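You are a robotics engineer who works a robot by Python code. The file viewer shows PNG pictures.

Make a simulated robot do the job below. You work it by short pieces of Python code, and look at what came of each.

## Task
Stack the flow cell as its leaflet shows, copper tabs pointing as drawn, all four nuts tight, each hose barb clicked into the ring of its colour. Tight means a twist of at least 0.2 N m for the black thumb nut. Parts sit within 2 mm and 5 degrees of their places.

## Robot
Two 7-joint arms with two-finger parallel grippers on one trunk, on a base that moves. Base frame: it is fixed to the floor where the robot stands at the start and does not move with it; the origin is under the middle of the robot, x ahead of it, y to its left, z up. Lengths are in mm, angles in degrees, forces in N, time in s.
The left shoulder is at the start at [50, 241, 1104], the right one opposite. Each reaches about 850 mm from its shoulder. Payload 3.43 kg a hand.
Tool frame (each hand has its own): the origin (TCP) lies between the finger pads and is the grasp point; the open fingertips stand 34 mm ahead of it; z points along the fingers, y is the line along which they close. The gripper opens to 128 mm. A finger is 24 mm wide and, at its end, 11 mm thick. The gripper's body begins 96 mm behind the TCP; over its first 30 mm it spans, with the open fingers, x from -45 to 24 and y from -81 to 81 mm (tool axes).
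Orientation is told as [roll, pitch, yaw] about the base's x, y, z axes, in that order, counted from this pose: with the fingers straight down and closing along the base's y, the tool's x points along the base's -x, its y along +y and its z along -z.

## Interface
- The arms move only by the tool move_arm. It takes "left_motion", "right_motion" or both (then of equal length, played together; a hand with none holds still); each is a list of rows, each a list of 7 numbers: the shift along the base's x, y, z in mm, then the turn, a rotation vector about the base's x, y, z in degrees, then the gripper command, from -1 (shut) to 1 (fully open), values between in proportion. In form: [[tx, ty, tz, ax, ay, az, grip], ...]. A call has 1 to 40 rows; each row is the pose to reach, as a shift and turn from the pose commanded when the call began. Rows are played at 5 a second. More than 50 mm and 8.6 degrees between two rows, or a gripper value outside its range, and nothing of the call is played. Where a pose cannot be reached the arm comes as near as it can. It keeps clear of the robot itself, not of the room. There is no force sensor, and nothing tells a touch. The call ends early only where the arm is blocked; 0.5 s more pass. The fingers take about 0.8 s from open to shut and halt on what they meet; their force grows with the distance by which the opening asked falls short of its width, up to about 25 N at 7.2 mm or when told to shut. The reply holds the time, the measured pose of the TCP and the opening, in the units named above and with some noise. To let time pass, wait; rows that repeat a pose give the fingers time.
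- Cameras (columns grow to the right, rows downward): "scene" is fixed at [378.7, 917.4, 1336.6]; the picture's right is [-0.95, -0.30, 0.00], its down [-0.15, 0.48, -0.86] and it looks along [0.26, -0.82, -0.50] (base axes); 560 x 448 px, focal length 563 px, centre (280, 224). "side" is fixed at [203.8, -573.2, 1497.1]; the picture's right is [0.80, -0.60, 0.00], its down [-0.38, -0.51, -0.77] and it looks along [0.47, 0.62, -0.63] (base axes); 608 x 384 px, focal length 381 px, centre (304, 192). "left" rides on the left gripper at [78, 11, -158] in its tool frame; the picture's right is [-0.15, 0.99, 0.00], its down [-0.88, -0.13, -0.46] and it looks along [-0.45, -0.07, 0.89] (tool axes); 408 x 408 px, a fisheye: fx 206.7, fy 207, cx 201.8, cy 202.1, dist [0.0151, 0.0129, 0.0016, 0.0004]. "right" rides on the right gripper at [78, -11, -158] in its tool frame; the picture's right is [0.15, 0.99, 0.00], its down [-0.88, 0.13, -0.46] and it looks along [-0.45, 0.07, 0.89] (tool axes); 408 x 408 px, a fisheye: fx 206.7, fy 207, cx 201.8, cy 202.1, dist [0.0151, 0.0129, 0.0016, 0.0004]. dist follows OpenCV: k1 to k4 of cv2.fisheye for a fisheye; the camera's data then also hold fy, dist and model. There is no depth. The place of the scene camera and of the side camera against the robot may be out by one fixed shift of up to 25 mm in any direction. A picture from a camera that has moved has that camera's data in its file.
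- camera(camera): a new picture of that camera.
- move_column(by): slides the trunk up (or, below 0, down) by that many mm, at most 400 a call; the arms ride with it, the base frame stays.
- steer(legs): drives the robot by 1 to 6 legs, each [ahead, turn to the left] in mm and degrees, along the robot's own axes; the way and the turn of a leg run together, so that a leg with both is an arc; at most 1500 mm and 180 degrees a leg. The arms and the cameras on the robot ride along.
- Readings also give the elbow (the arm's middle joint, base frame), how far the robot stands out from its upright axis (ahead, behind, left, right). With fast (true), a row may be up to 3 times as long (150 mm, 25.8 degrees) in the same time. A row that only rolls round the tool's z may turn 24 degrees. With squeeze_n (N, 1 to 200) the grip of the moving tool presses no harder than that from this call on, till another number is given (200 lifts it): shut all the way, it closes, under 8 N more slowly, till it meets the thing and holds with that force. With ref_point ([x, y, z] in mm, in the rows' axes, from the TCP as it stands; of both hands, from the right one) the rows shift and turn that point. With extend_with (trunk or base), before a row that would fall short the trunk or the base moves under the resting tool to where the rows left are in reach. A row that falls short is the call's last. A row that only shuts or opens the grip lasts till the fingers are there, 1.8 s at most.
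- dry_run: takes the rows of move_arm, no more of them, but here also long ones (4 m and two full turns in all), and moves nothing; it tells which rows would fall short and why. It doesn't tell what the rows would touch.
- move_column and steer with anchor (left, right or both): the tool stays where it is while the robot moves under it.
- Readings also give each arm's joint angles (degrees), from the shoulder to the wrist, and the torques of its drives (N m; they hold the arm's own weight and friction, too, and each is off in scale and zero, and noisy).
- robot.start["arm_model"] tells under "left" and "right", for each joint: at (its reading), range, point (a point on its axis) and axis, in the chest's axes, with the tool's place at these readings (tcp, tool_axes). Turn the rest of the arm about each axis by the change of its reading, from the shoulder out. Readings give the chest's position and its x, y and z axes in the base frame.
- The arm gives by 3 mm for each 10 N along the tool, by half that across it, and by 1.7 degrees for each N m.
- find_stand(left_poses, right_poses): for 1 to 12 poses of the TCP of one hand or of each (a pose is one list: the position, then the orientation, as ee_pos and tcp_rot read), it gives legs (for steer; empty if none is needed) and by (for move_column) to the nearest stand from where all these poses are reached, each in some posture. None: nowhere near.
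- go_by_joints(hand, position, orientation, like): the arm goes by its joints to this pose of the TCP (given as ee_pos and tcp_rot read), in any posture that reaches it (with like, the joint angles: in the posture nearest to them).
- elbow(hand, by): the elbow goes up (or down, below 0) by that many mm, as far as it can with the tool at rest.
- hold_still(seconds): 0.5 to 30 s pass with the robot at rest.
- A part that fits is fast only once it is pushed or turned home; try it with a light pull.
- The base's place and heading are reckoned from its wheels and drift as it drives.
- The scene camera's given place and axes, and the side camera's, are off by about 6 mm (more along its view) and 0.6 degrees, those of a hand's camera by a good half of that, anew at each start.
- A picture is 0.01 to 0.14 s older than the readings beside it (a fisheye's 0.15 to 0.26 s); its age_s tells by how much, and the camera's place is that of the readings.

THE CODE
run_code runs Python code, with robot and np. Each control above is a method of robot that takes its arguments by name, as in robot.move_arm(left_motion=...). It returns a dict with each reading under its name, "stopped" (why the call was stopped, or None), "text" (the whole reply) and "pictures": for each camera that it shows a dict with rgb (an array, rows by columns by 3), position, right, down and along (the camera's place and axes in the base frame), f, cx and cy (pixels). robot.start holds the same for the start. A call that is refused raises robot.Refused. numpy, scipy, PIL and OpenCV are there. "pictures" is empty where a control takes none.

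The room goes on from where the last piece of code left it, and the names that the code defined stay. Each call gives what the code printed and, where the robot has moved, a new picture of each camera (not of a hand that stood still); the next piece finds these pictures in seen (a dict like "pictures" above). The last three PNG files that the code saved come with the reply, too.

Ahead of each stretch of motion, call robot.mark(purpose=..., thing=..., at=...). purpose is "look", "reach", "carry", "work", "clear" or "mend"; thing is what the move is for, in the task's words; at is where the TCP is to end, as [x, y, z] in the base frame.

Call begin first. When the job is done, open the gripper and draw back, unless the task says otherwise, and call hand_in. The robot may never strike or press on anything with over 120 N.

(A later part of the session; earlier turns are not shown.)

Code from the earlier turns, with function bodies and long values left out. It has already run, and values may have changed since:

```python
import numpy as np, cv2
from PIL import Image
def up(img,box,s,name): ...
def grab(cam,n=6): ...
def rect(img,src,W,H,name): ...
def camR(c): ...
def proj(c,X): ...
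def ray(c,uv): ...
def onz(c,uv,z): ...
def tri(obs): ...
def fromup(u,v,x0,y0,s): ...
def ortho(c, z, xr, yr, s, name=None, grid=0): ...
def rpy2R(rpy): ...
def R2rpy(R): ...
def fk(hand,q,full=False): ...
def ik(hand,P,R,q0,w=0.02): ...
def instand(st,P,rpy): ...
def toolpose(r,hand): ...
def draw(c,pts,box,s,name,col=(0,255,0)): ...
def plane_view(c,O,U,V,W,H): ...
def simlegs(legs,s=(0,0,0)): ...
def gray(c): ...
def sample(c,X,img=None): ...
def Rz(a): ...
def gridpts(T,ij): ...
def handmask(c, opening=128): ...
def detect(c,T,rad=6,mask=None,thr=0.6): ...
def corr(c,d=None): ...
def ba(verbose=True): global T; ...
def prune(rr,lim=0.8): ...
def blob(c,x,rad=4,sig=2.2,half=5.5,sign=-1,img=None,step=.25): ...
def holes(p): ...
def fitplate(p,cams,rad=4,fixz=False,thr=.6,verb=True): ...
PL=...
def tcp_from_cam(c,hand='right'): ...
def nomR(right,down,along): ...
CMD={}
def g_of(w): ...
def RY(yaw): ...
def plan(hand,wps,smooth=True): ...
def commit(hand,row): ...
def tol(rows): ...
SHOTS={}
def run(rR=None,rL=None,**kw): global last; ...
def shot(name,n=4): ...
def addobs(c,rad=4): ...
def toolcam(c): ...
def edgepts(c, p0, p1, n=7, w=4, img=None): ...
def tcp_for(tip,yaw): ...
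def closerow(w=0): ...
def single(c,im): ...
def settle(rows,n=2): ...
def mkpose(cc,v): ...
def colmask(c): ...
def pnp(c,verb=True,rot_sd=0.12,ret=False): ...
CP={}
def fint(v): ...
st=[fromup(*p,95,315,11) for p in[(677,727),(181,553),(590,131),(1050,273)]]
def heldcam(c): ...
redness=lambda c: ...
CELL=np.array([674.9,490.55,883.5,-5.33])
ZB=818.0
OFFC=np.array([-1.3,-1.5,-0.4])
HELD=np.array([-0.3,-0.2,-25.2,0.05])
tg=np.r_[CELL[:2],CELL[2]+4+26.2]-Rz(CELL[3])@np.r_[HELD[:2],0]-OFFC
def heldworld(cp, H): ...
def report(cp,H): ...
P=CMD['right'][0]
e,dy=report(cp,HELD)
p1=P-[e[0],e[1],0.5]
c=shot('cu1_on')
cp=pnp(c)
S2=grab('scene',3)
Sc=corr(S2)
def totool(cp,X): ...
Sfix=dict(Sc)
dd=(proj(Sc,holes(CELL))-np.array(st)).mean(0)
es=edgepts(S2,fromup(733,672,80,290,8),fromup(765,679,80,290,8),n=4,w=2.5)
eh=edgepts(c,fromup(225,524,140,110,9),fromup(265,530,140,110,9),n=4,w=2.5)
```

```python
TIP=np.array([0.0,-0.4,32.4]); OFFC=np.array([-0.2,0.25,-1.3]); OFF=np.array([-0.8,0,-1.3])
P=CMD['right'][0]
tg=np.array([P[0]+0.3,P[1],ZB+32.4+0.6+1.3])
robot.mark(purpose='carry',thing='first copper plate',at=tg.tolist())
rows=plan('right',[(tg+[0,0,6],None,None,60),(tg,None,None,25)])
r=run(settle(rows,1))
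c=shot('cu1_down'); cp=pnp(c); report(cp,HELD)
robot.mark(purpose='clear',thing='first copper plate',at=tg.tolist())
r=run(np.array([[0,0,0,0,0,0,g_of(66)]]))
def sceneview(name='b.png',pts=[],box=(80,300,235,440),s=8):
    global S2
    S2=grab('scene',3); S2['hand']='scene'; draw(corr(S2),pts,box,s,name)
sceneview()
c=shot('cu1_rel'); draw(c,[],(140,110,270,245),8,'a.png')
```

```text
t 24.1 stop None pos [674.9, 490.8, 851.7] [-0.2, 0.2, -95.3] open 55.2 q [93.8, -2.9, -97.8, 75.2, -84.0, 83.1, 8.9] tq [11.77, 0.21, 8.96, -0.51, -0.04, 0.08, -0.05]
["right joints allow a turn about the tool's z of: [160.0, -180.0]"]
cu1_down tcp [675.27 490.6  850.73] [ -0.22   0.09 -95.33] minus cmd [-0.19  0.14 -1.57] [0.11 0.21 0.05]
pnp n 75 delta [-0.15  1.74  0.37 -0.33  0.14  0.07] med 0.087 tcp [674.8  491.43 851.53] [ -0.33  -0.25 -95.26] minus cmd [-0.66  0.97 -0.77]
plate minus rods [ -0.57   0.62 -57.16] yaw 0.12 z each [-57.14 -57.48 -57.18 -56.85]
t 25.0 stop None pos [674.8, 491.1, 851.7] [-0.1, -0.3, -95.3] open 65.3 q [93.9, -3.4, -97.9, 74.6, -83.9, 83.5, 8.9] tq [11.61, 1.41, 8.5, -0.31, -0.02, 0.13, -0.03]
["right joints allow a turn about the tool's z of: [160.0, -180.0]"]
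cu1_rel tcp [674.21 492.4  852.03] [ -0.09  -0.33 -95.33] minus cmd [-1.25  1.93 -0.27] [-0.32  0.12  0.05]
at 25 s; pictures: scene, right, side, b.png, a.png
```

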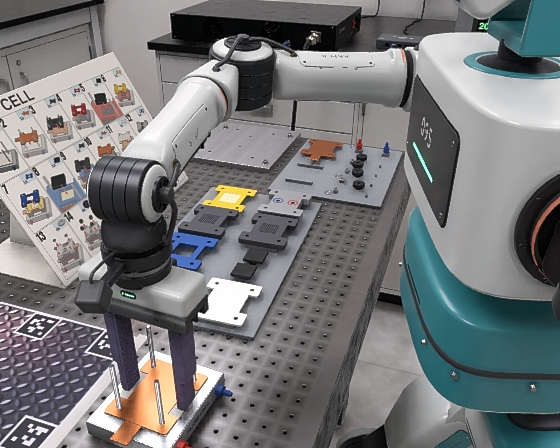

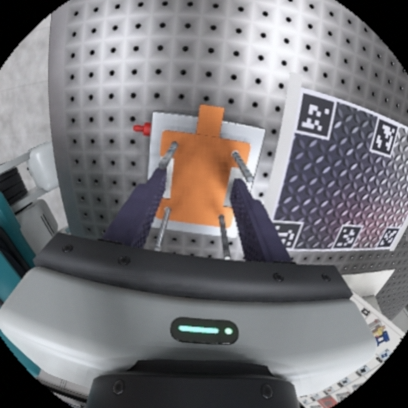

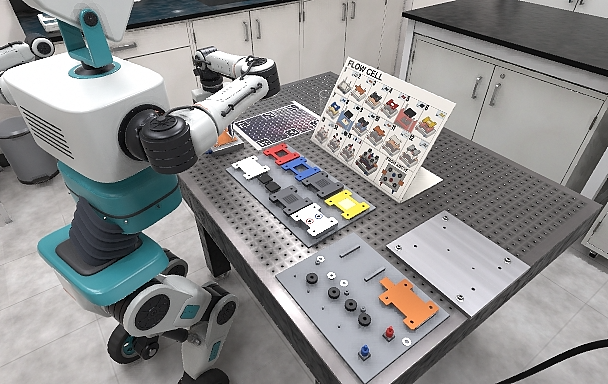

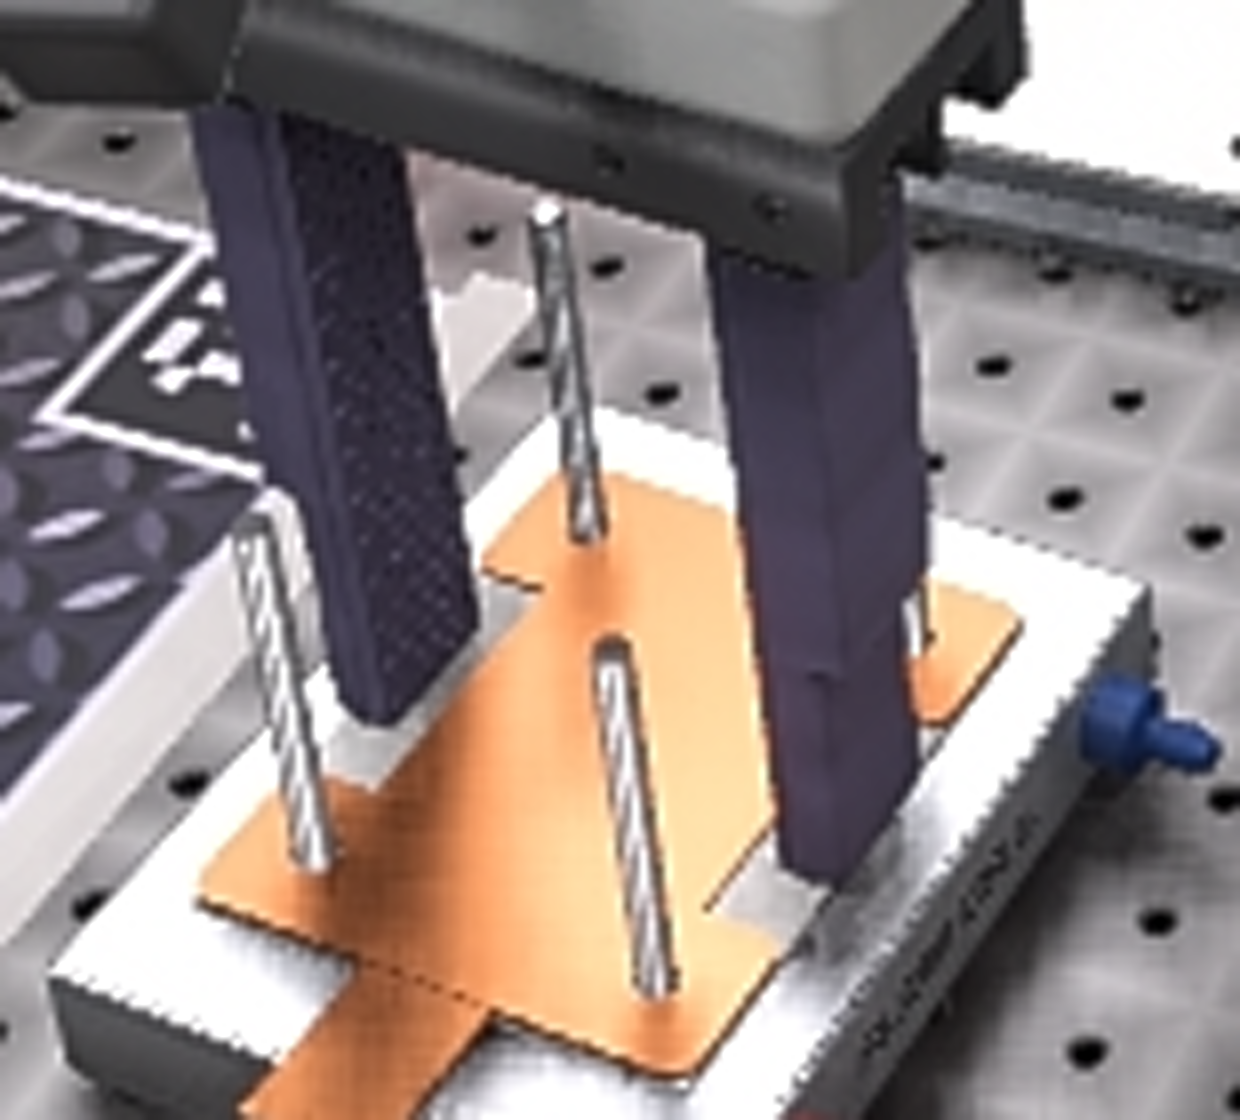

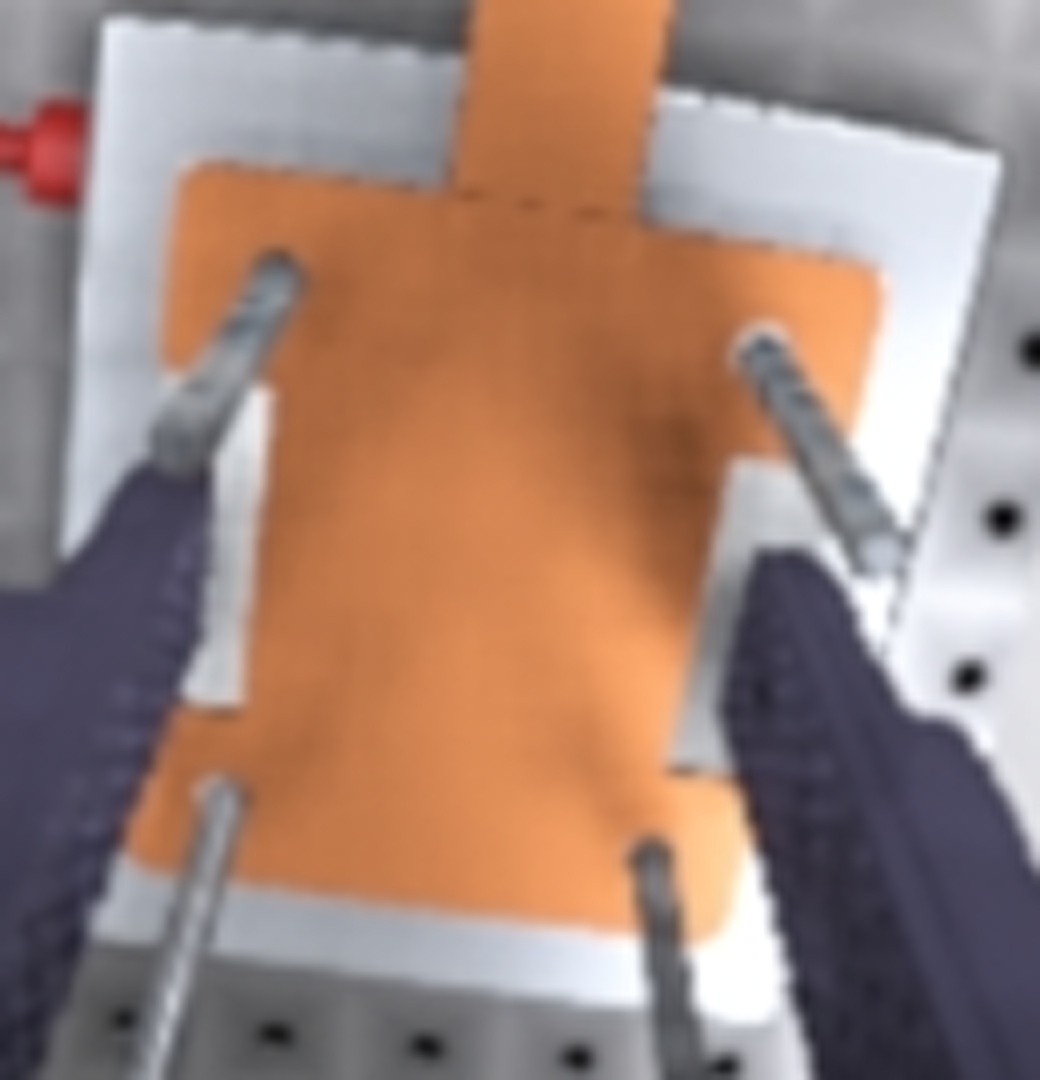

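```python
def outline(p):
    q=[(-42,48),(42,48),(42,21),(28,21),(28,-21),(42,-21),(42,-48),(-42,-48),(-42,-21),(-28,-21),(-28,21),(-42,21),(-42,48)]
    pts=np.vstack([np.linspace(q[i],q[i+1],6) for i in range(12)])
    return np.c_[pts,np.zeros(len(pts))]@Rz(p[3]).T+np.asarray(p[:3])
def drawline(c,polys,box,s,name):
    o=draw(c,[],box,s,None)
    for pl in polys:
        uv=(proj(c,pl)-box[:2]+.5)*s-.5; cv2.polylines(o,[np.round(uv*8).astype(np.int32)],False,(0,255,0),1,cv2.LINE_AA,3)
    if name: Image.fromarray(o).save(name)
    return o
ZCLR=930.
def go_pick(thing,xy,yaw,tipz,op=68,prev=None,close=True,sq=20,clear=True):
    tg=tcp_for([xy[0],xy[1],tipz],yaw); P=CMD['right'][0]
    if clear:
        up_=np.r_[P[:2],max(ZCLR,P[2]+10)]
    robot.mark(purpose='reach',thing=thing,at=tg.tolist())
    d=tg[:2]-P[:2]; d/=np.linalg.norm(d)
    wps=[(up_,None,None,130),(up_+np.r_[d*80,5],None,None,220),(tg+[0,0,50],RY(yaw),op,240),(tg+[0,0,10],None,None,110),(tg,None,None,35)]
    rows=plan('right',wps)
    if close: rows=np.vstack([rows,np.r_[rows[-1,:6],-1]])
    return run(rows,squeeze_n=sq)
def held(name,z0=-25,**kw):
    c=shot(name); cp=pnp(c); CP[name]=cp
    H=fitplate([0,0,z0,0],[heldcam(c)],**kw)
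    drawline(heldcam(c),[outline(H)],(140,105,270,245),8,'a.png')
    return H,cp
p=PL['g1']
r=go_pick('first graphite plate',p[:2],-90+p[3],808.0)
H,cp=held('g1_grip',-24)
sceneview(); drawline(corr(S2),[outline([CELL[0],CELL[1],820,CELL[3]])],(80,310,235,448),8,'b.png');
```

```text
t 30.6 stop None pos [673.0, 81.0, 842.6] [-0.1, -0.2, -89.5] open 55.3 q [93.1, 77.9, -99.1, 131.8, -93.5, 85.4, -20.3] tq [5.76, -0.69, 7.48, 0.58, -0.01, 0.13, -0.05]
["right joints allow a turn about the tool's z of: [190.0, -150.0]"]
g1_grip tcp [672.95  80.4  841.48] [ -0.02  -0.36 -89.56] minus cmd [-0.45 -0.24 -0.22] [-0.36  0.01  0.  ]
pnp n 55 delta [ 0.08  0.51  0.3  -0.01  0.17  0.02] med 0.123 tcp [672.58  80.88 841.77] [ -0.19  -0.37 -89.54] minus cmd [-0.82  0.23  0.07]
[ -0.45  -0.33 -24.78  -0.17] 4 rms 0.08
at 31 s; pictures: scene, right, side, a.png, b.png
```

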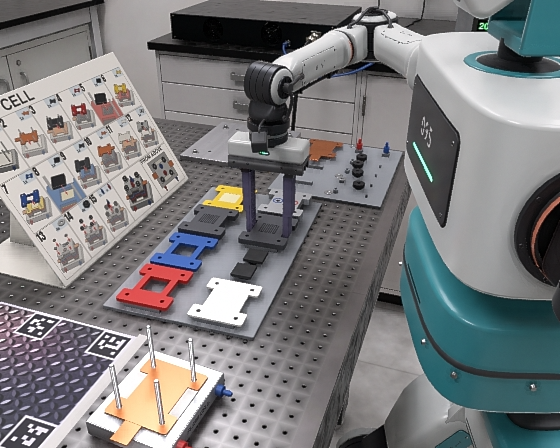

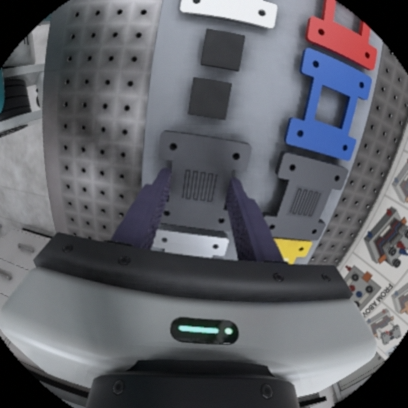

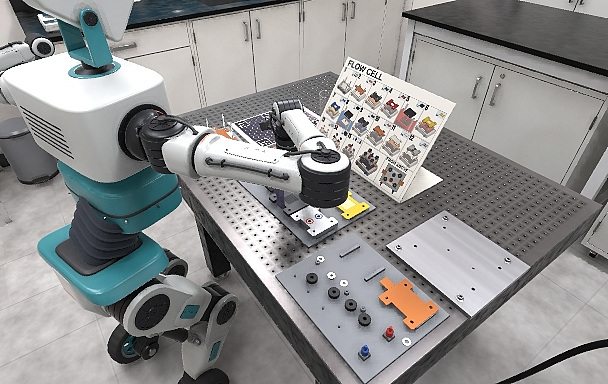

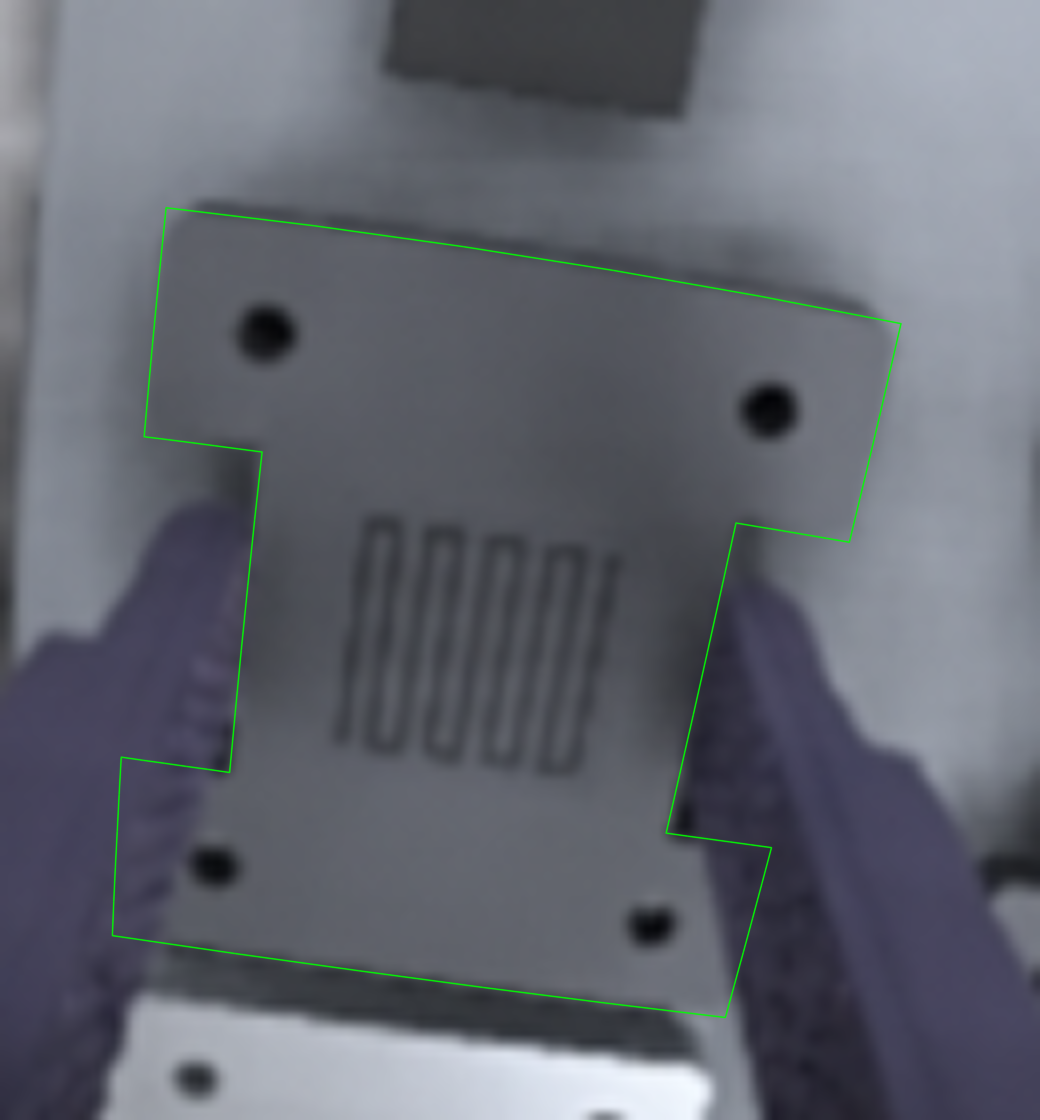

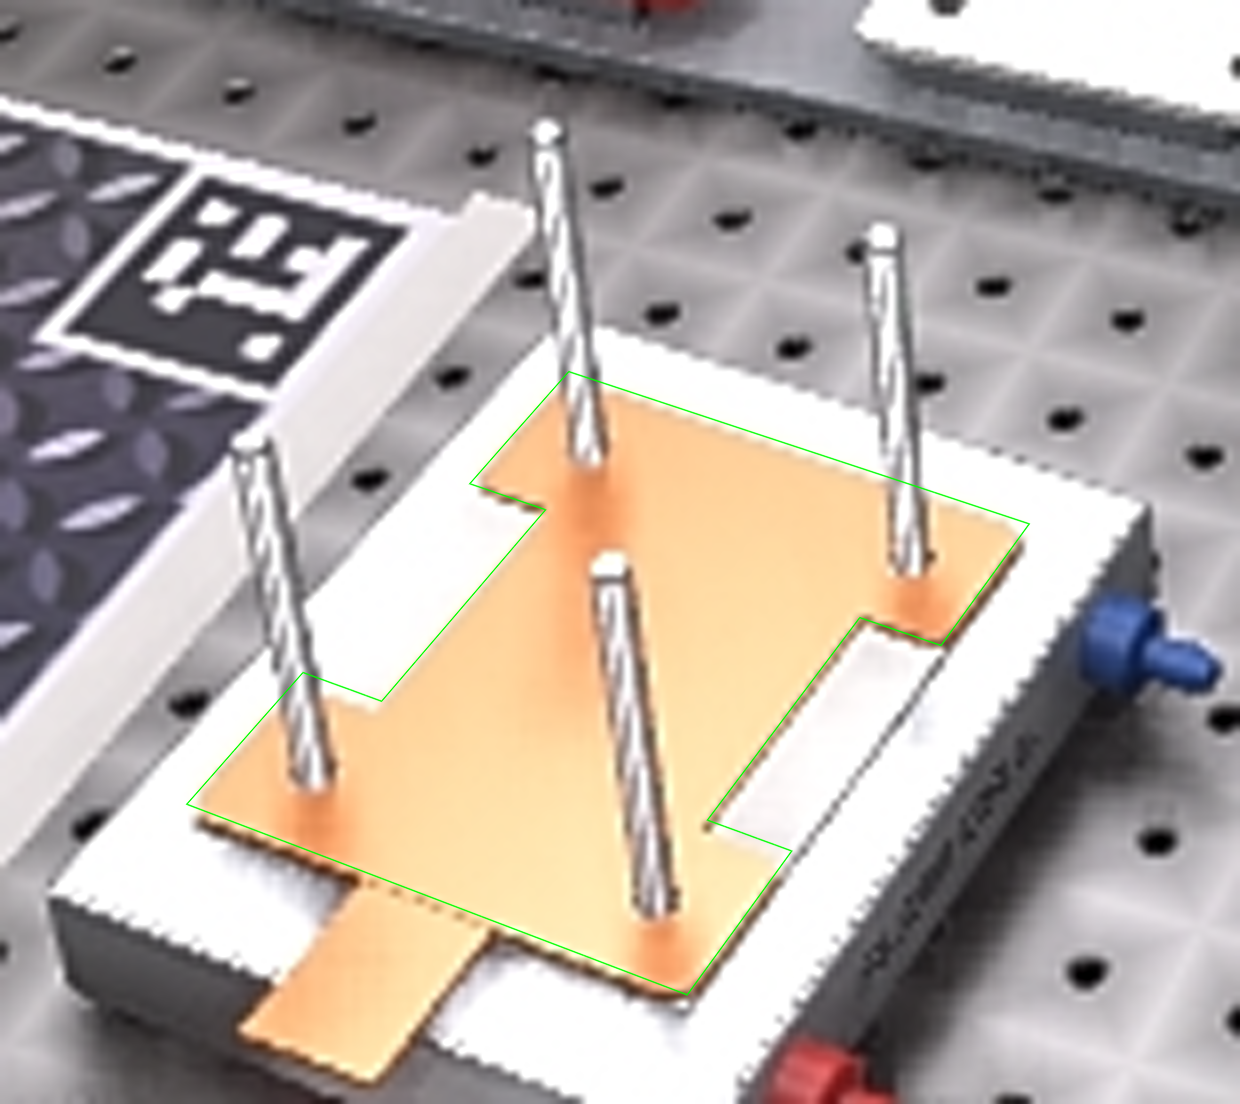

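```python
def carry_hover(thing,H,under,name,gap=4,rot=None,via=None):
    # under: underside below the TCP
    P=CMD['right'][0]
    tg=np.r_[CELL[:2],CELL[2]+gap+under]-Rz(CELL[3])@np.r_[H[:2],0]-OFFC
    robot.mark(purpose='carry',thing=thing,at=tg.tolist())
    d=tg[:2]-P[:2]; L=np.linalg.norm(d); d/=L
    Rn=RY(-90+CELL[3]-H[3]) if rot is None else rot
    wps=[(P+[0,0,25],None,None,80),(P+np.r_[d*30,60],None,None,180),(tg+np.r_[-d*115,14],Rn,None,240),(tg+np.r_[-d*15,12],None,None,170),(tg+[0,0,8],None,None,80),(tg,None,None,25)]
    r=run(settle(plan('right',wps),1))
    c=shot(name); cp=pnp(c); CP[name]=cp; e,dy=report(cp,H)
    drawline(heldcam(c),[outline(H)],(140,105,270,245),8,'a.png')
    sceneview(box=(80,290,235,430))
    return e,dy
e,dy=carry_hover('first graphite plate',H,34.8,'g1_over')
```

```text
t 34.5 stop None pos [674.7, 490.1, 922.6] [0.1, -0.2, -95.1] open 55.3 q [100.2, -2.9, -92.8, 74.4, -79.4, 89.7, 8.3] tq [11.76, 1.79, 8.83, -0.89, -0.06, 0.12, -0.02]
["right joints allow a turn about the tool's z of: [170.0, -180.0]"]
g1_over tcp [674.03 491.57 922.23] [  0.18  -0.14 -95.09] minus cmd [-1.55  0.98 -1.37] [-0.16 -0.16  0.07]
pnp n 112 delta [ 0.56 -0.94  0.58 -0.28  0.12  0.06] med 0.074 tcp [674.32 489.83 923.19] [  0.08  -0.44 -95.03] minus cmd [-1.26 -0.75 -0.41]
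plate minus rods [-1.04 -1.19 14.91] yaw 0.14 z each [14.6  14.68 15.22 15.14]
at 35 s; pictures: scene, right, side, a.png, b.png
```

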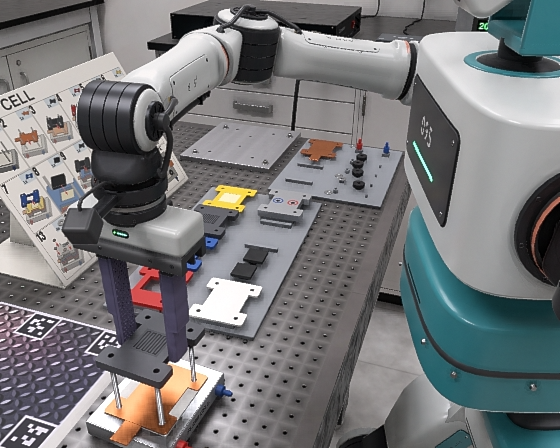

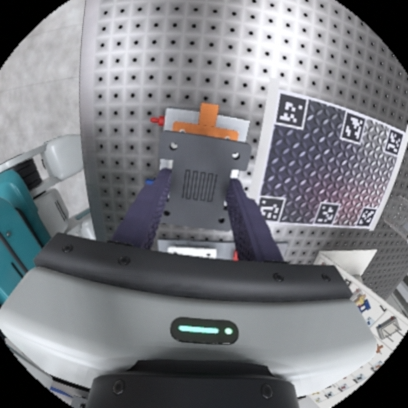

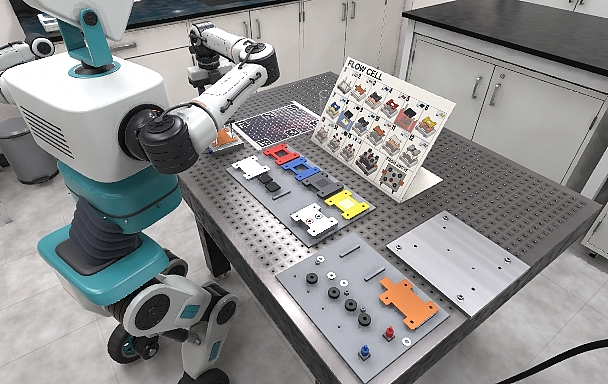

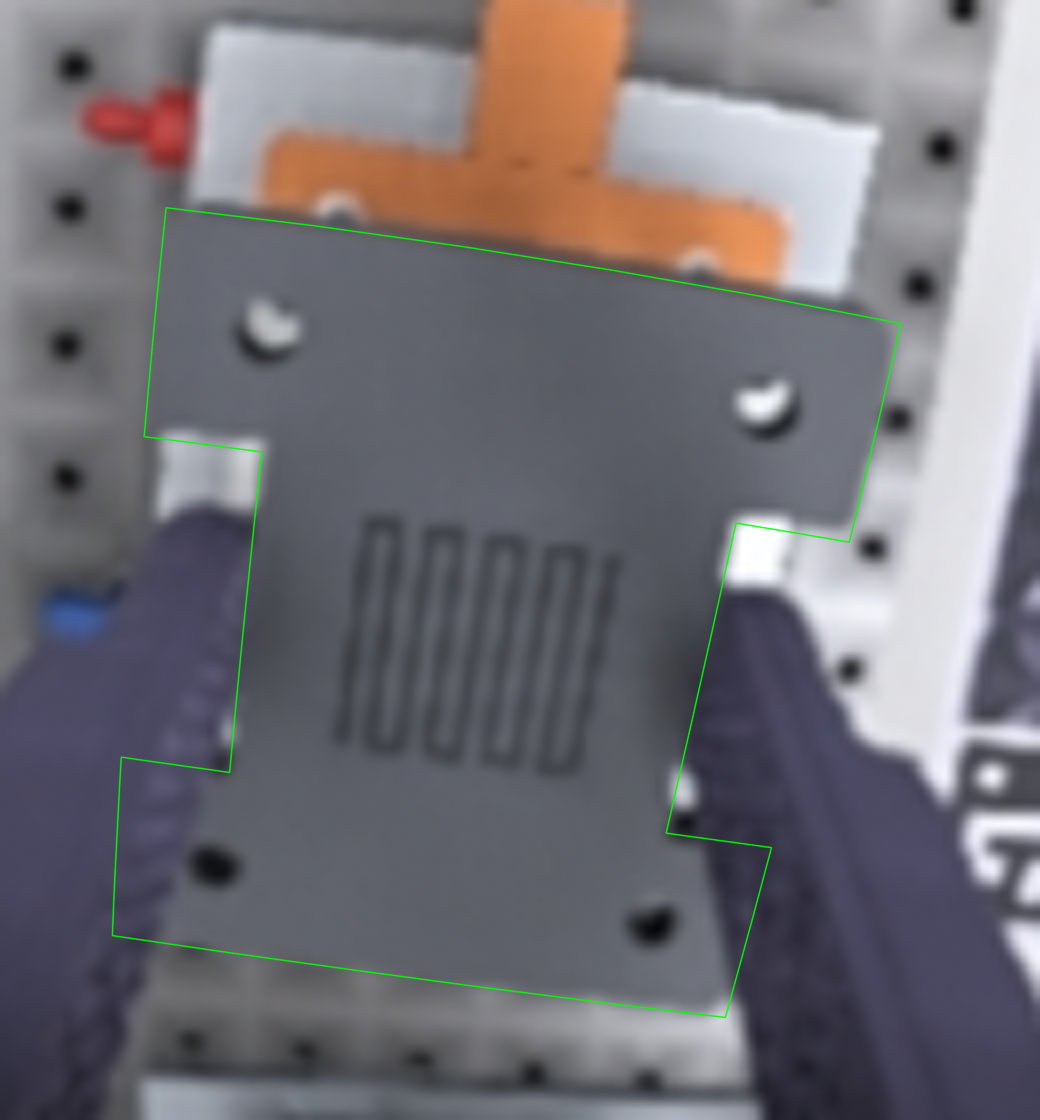

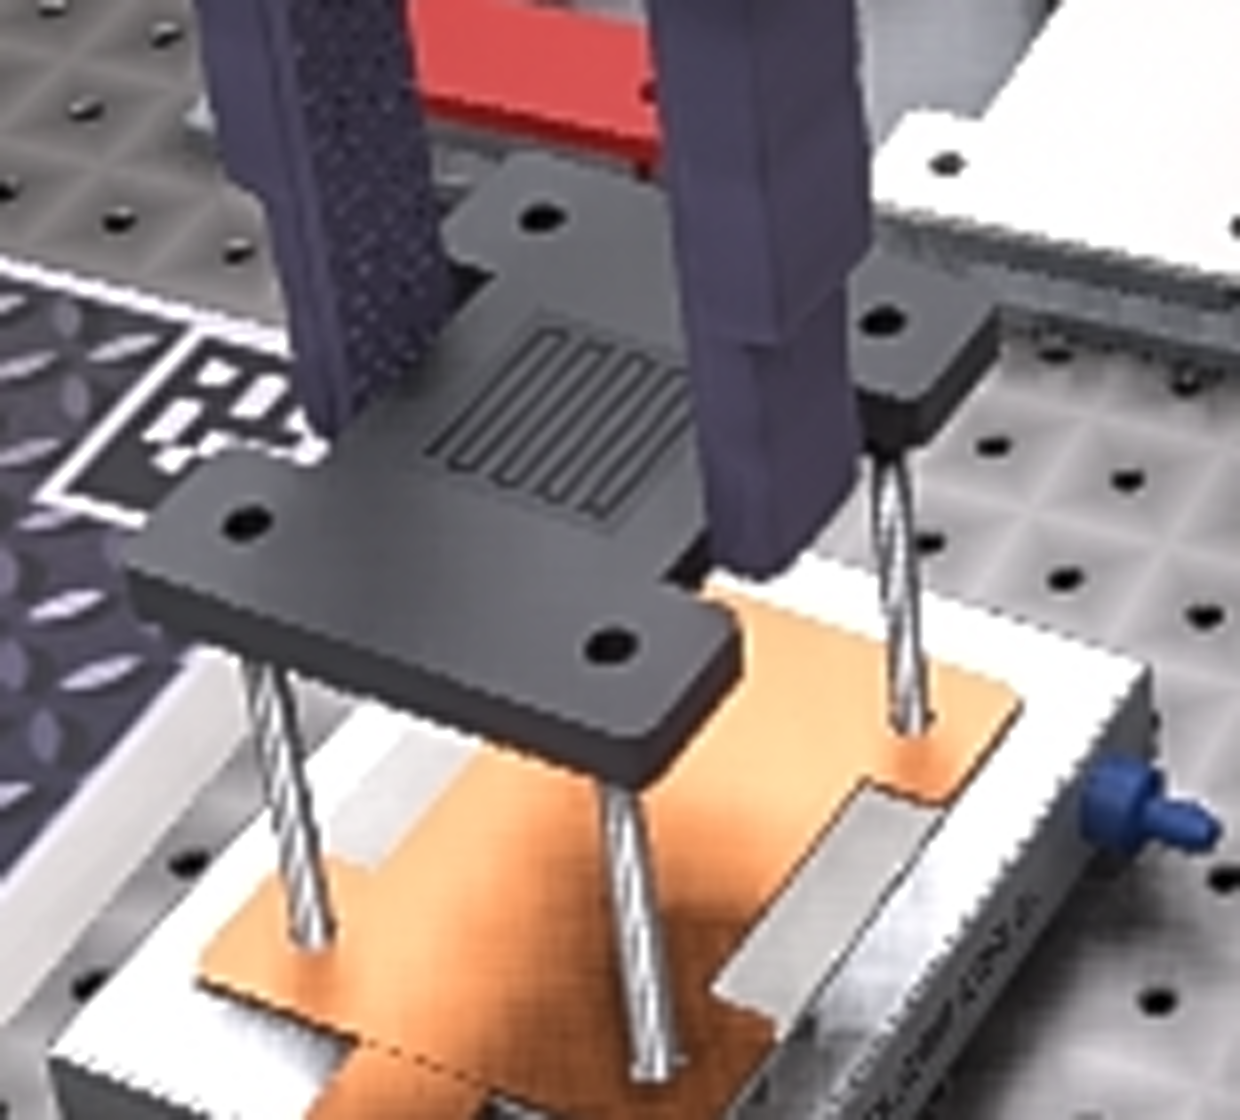

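```python
def thread(H,e,dy,name,down=9):
    P=CMD['right'][0]; p1=P-[e[0],e[1],0.5]
    Rn=Rz(-dy*.7)@CMD['right'][1]
    r=run(settle(plan('right',[(p1,Rn,None,10,2),(p1-[0,0,down-.5],None,None,18)],smooth=False),1))
    c=shot(name); cp=pnp(c); CP[name]=cp; e2,dy2=report(cp,H)
    # has the plate moved in the grip?
    return e2,dy2,cp
def slip(n1,n2,H):
    # mean picture difference over the plate's outline region, as a shift in px
    a,b=gray(SHOTS[n1]),gray(SHOTS[n2])
    m=np.zeros((408,408),np.uint8); cv2.fillPoly(m,[np.round(proj(heldcam(SHOTS[n1]),outline(H))).astype(np.int32)],1)
    return m
e2,dy2,cp=thread(H,e,dy,'g1_on')
drawline(heldcam(SHOTS['g1_on']),[outline(H)],(140,105,270,245),8,'a.png'); sceneview(box=(80,290,235,430))
```

```text
t 35.8 stop None pos [675.8, 490.1, 914.5] [0.1, -0.2, -95.2] open 55.3 q [99.5, -3.1, -93.4, 74.0, -79.9, 89.1, 8.0] tq [11.69, 2.18, 9.28, -1.18, -0.08, 0.04, -0.13]
["right joints allow a turn about the tool's z of: [170.0, -180.0]"]
g1_on tcp [676.13 490.79 914.07] [  0.19  -0.17 -95.18] minus cmd [-0.48 -0.99 -0.53] [-0.18 -0.17  0.08]
pnp n 113 delta [ 0.1   2.02  2.86 -0.39  0.1   0.06] med 0.078 tcp [676.03 491.74 917.44] [  0.12  -0.56 -95.12] minus cmd [-0.58 -0.04  2.84]
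plate minus rods [0.68 0.66 9.16] yaw 0.04 z each [8.76 8.88 9.57 9.44]
at 36 s; pictures: scene, right, side, a.png, b.png
```

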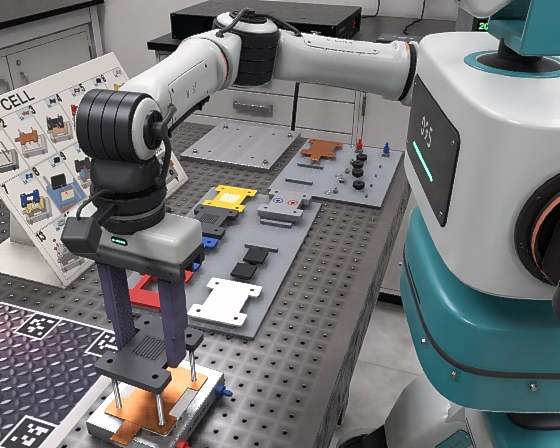

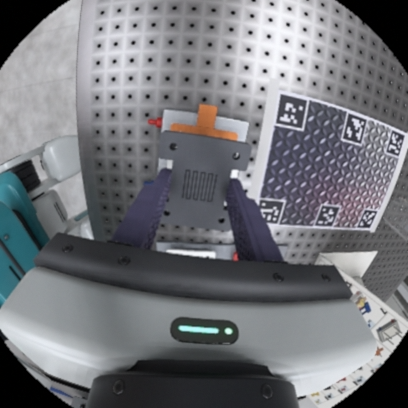

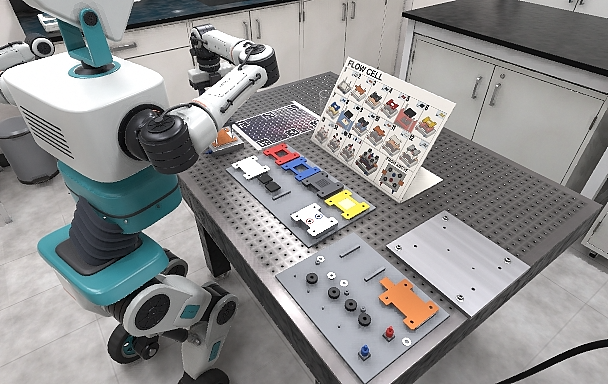

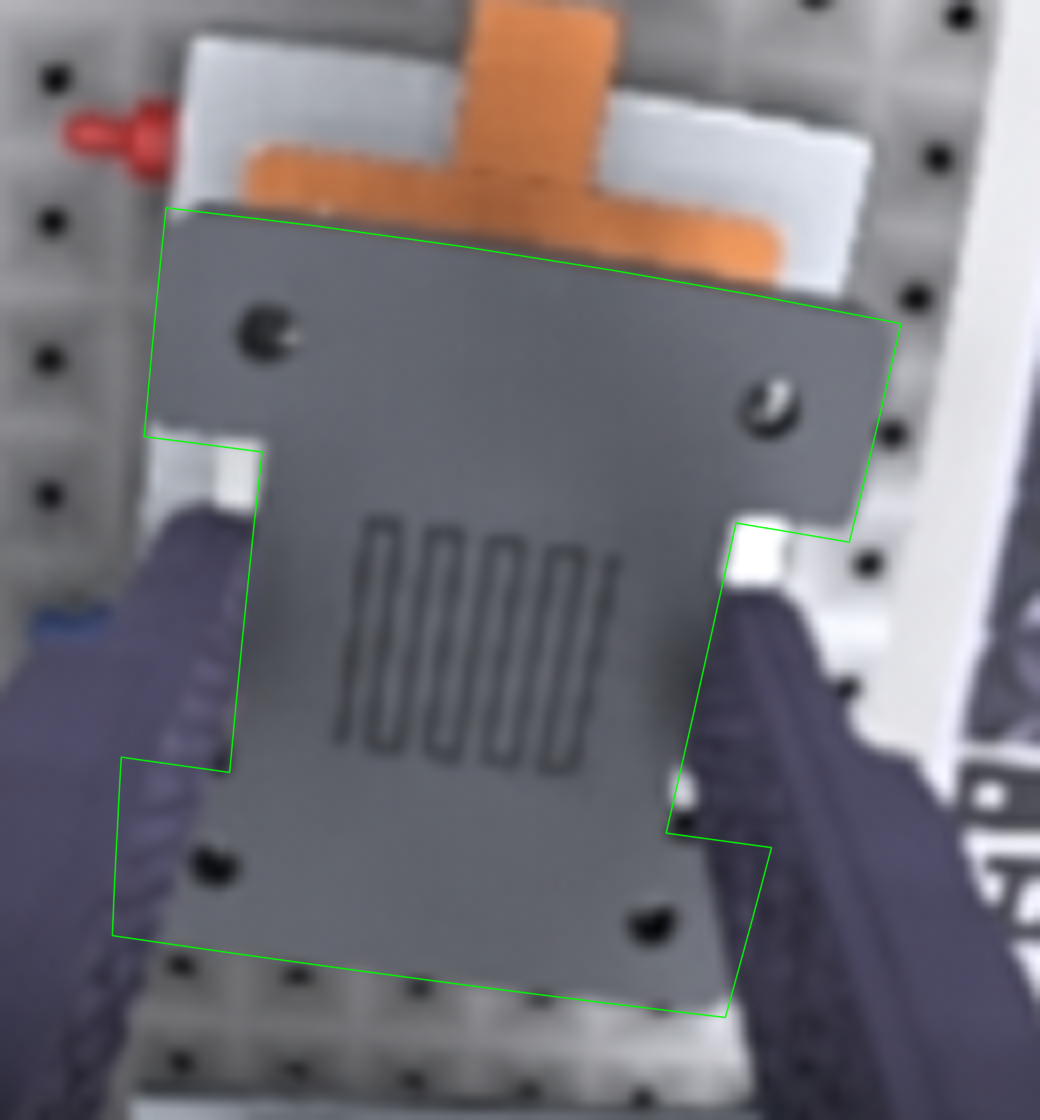

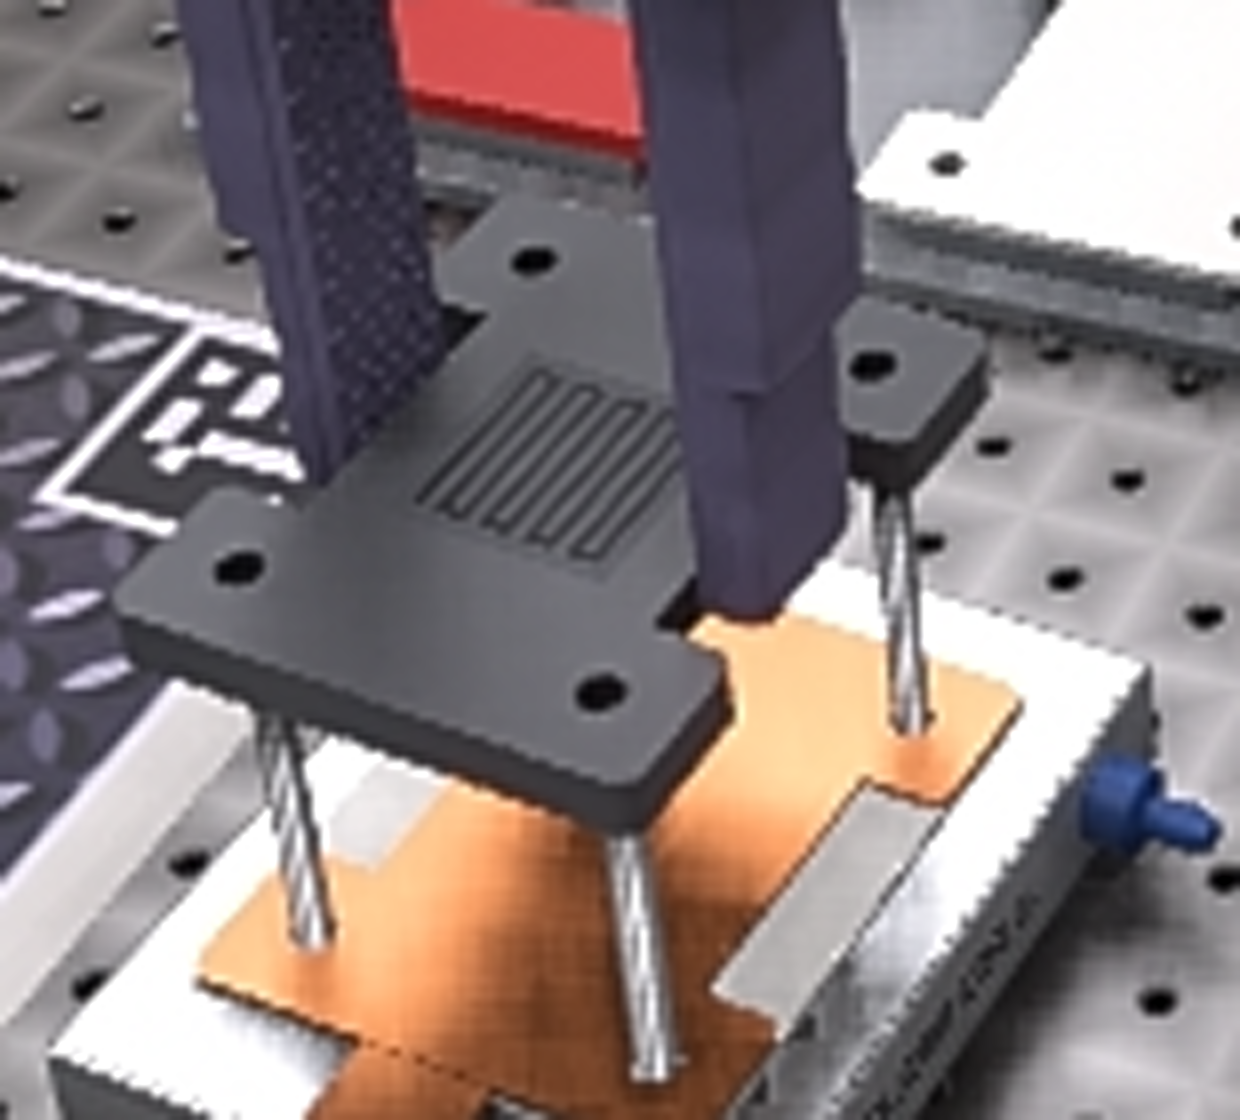

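```python
def put_down(thing,ztcp,dxy=(0,0),op=66,name=None):
    P=CMD['right'][0]; tg=np.array([P[0]+dxy[0],P[1]+dxy[1],ztcp-OFFC[2]])
    robot.mark(purpose='carry',thing=thing,at=tg.tolist())
    wps=[(tg+[0,0,5],None,None,60),(tg,None,None,20)] if P[2]-tg[2]>6 else [(tg,None,None,20)]
    r=run(plan('right',wps))
    robot.mark(purpose='clear',thing=thing,at=tg.tolist())
    r=run(np.array([[0,0,0,0,0,0,g_of(op)]]))
    c=shot(name); cp=pnp(c); CP[name]=cp
    draw(c,[],(140,105,270,245),8,'a.png'); sceneview(box=(80,305,235,445))
put_down('first graphite plate',819+34.8-0.7,(-0.4,-0.4),name='g1_rel')
```

```text
t 37.7 stop None pos [676.5, 491.4, 854.3] [0.2, -0.1, -95.1] open 55.3 q [94.0, -3.3, -97.6, 74.8, -84.2, 83.7, 8.7] tq [11.09, -0.14, 8.43, -0.55, -0.07, 0.07, -0.12]
["right joints allow a turn about the tool's z of: [160.0, -180.0]"]
t 38.7 stop None pos [676.6, 491.7, 854.3] [0.0, -0.3, -95.1] open 65.6 q [93.9, -3.6, -97.6, 74.4, -84.2, 83.8, 8.6] tq [11.98, 0.73, 8.5, -0.12, -0.02, 0.14, 0.0]
["right joints allow a turn about the tool's z of: [160.0, -180.0]"]
g1_rel tcp [674.69 492.93 855.38] [ -0.06  -0.36 -95.17] minus cmd [-1.52  1.55  0.98] [-0.35  0.1   0.09]
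pnp n 73 delta [ 0.59  0.94 -2.32 -0.32  0.03  0.1 ] med 0.091 tcp [675.33 492.98 853.49] [ -0.07  -0.68 -95.07] minus cmd [-0.89  1.61 -0.91]
at 39 s; pictures: scene, right, side, a.png, b.png
```

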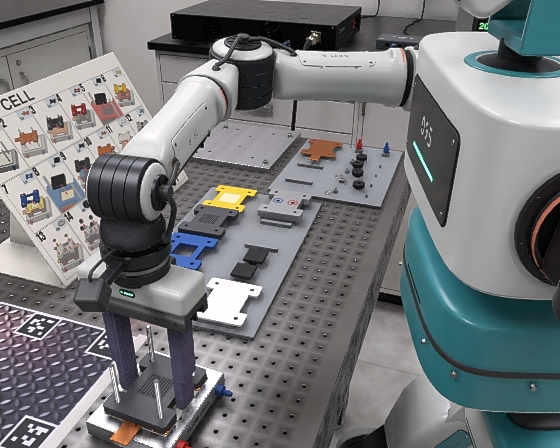

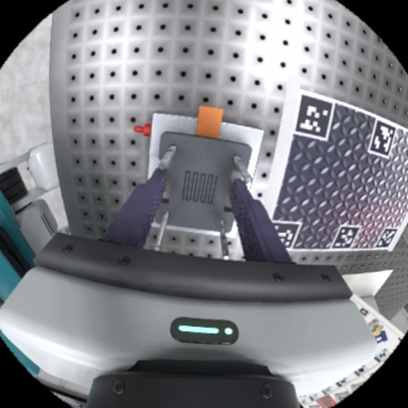

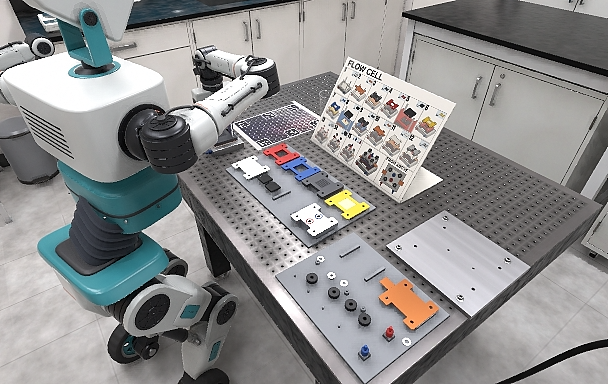

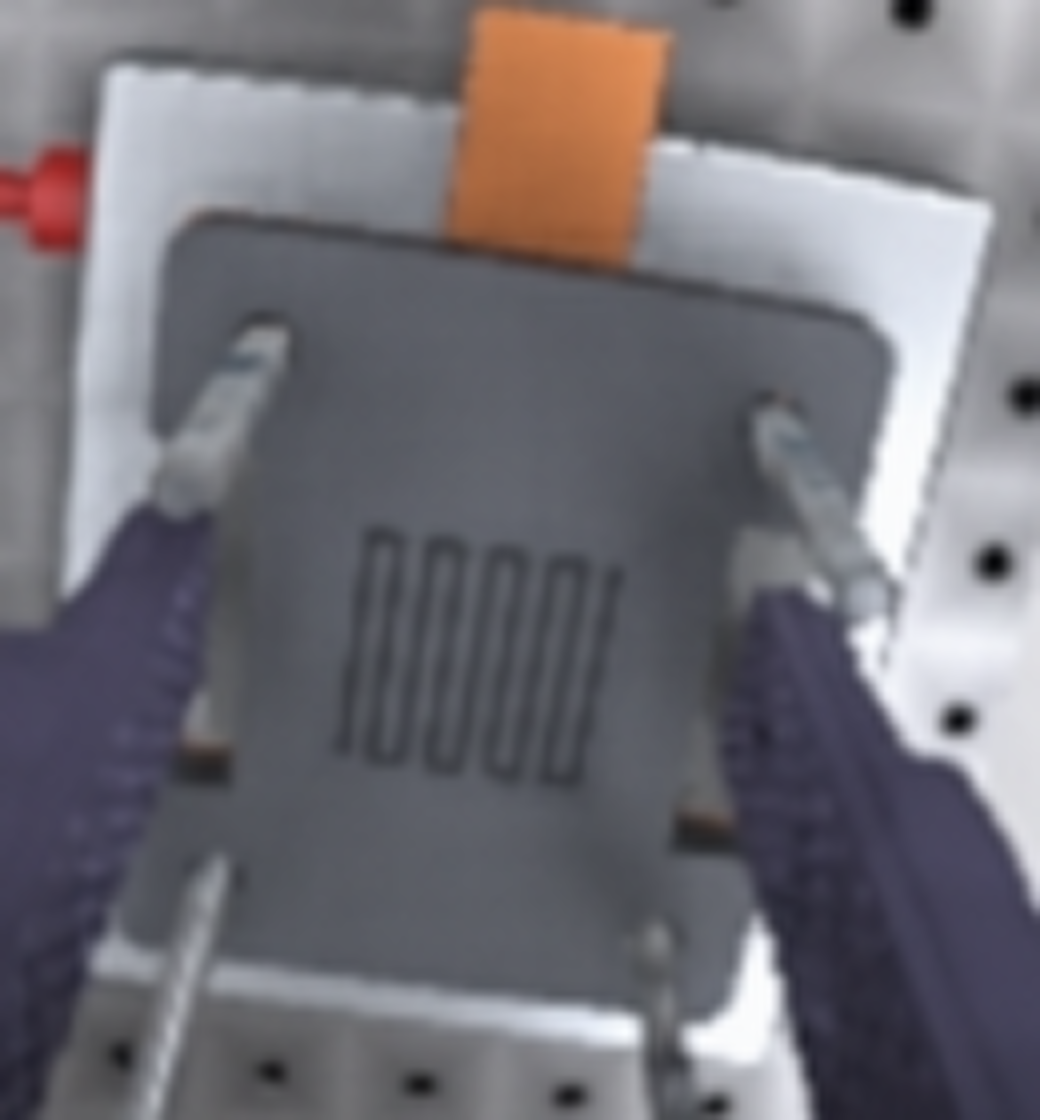

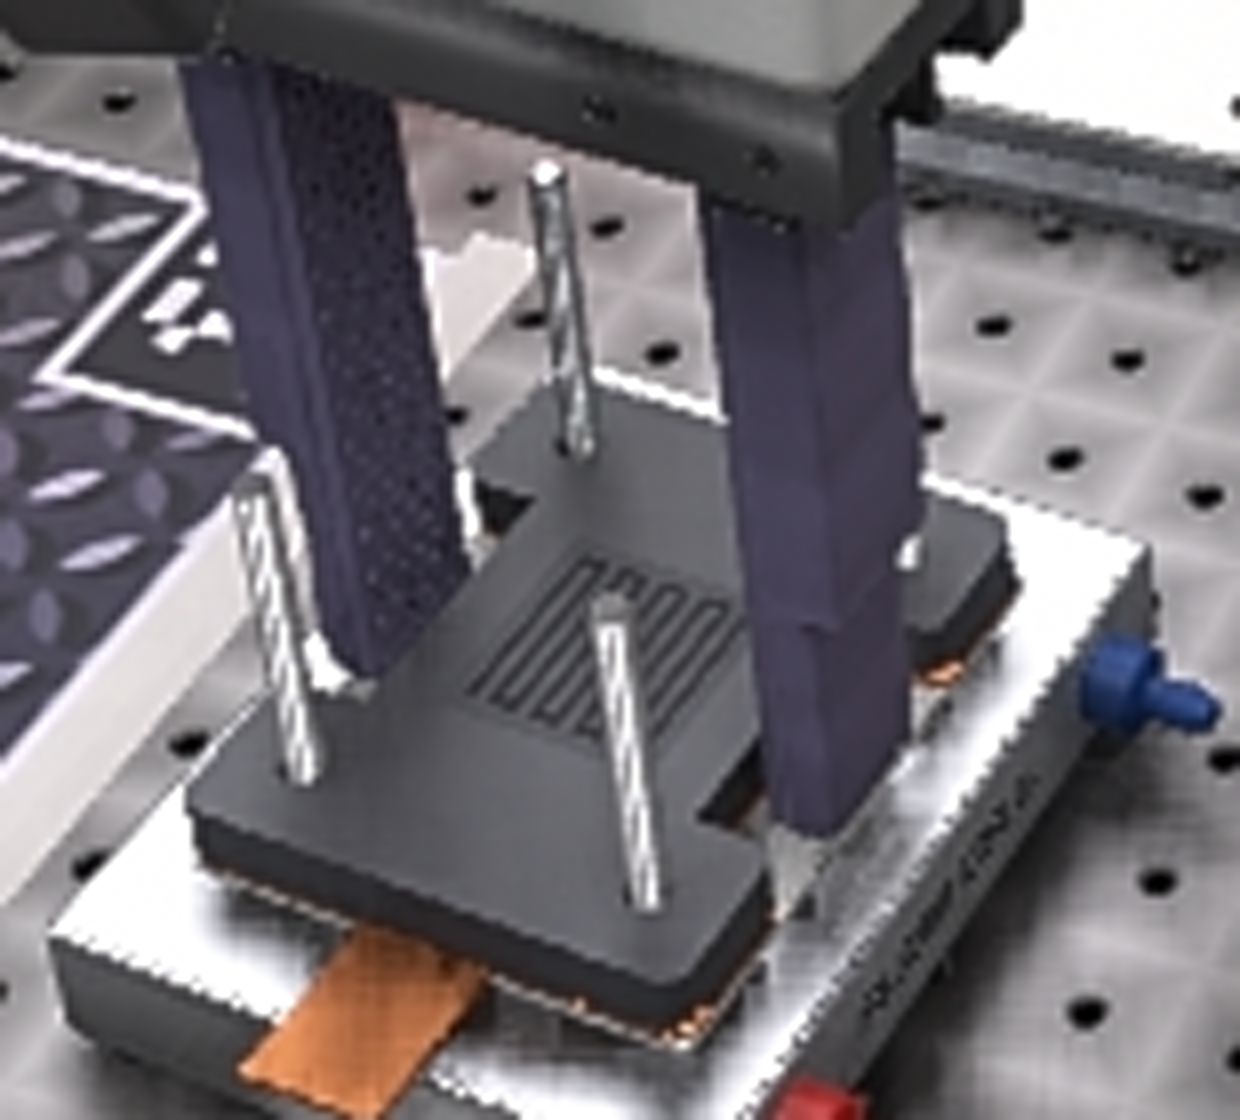

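```python
OFF=np.array([-0.8,0,-0.7]); OFFC=np.array([-0.6,-0.1,-0.9])
p=PL['red']
r=go_pick('red gasket',p[:2],-90+p[3],805.8,sq=15)
H,cp=held('red_grip',-25)
print('top z',cp['tcp'][2]+H[2])
up(SHOTS['red_grip']['rgb'],(270,130,408,330),7,'c.png')
sceneview(box=(105,230,215,330),s=10)
```

```text
t 42.8 stop None pos [787.5, 290.1, 839.0] [0.1, 0.1, -89.5] open 55.4 q [92.2, 31.9, -98.4, 91.6, -88.3, 82.6, -15.0] tq [11.87, 0.24, 8.92, 0.4, -0.01, 0.11, -0.03]
["right joints allow a turn about the tool's z of: [190.0, -150.0]"]
red_grip tcp [786.24 290.17 838.68] [  0.02   0.17 -89.49] minus cmd [-1.63  0.5  -0.22] [ 0.17 -0.02  0.16]
pnp n 39 delta [ 0.51  0.63 -0.77 -0.3   0.25 -0.01] med 0.153 tcp [786.02 289.97 838.26] [ -0.24  -0.13 -89.5 ] minus cmd [-1.84  0.3  -0.64]
[ -0.43  -0.32 -25.66   0.05] 4 rms 0.08
top z 812.597058871385
at 43 s; pictures: scene, right, side, a.png, c.png, b.png
```

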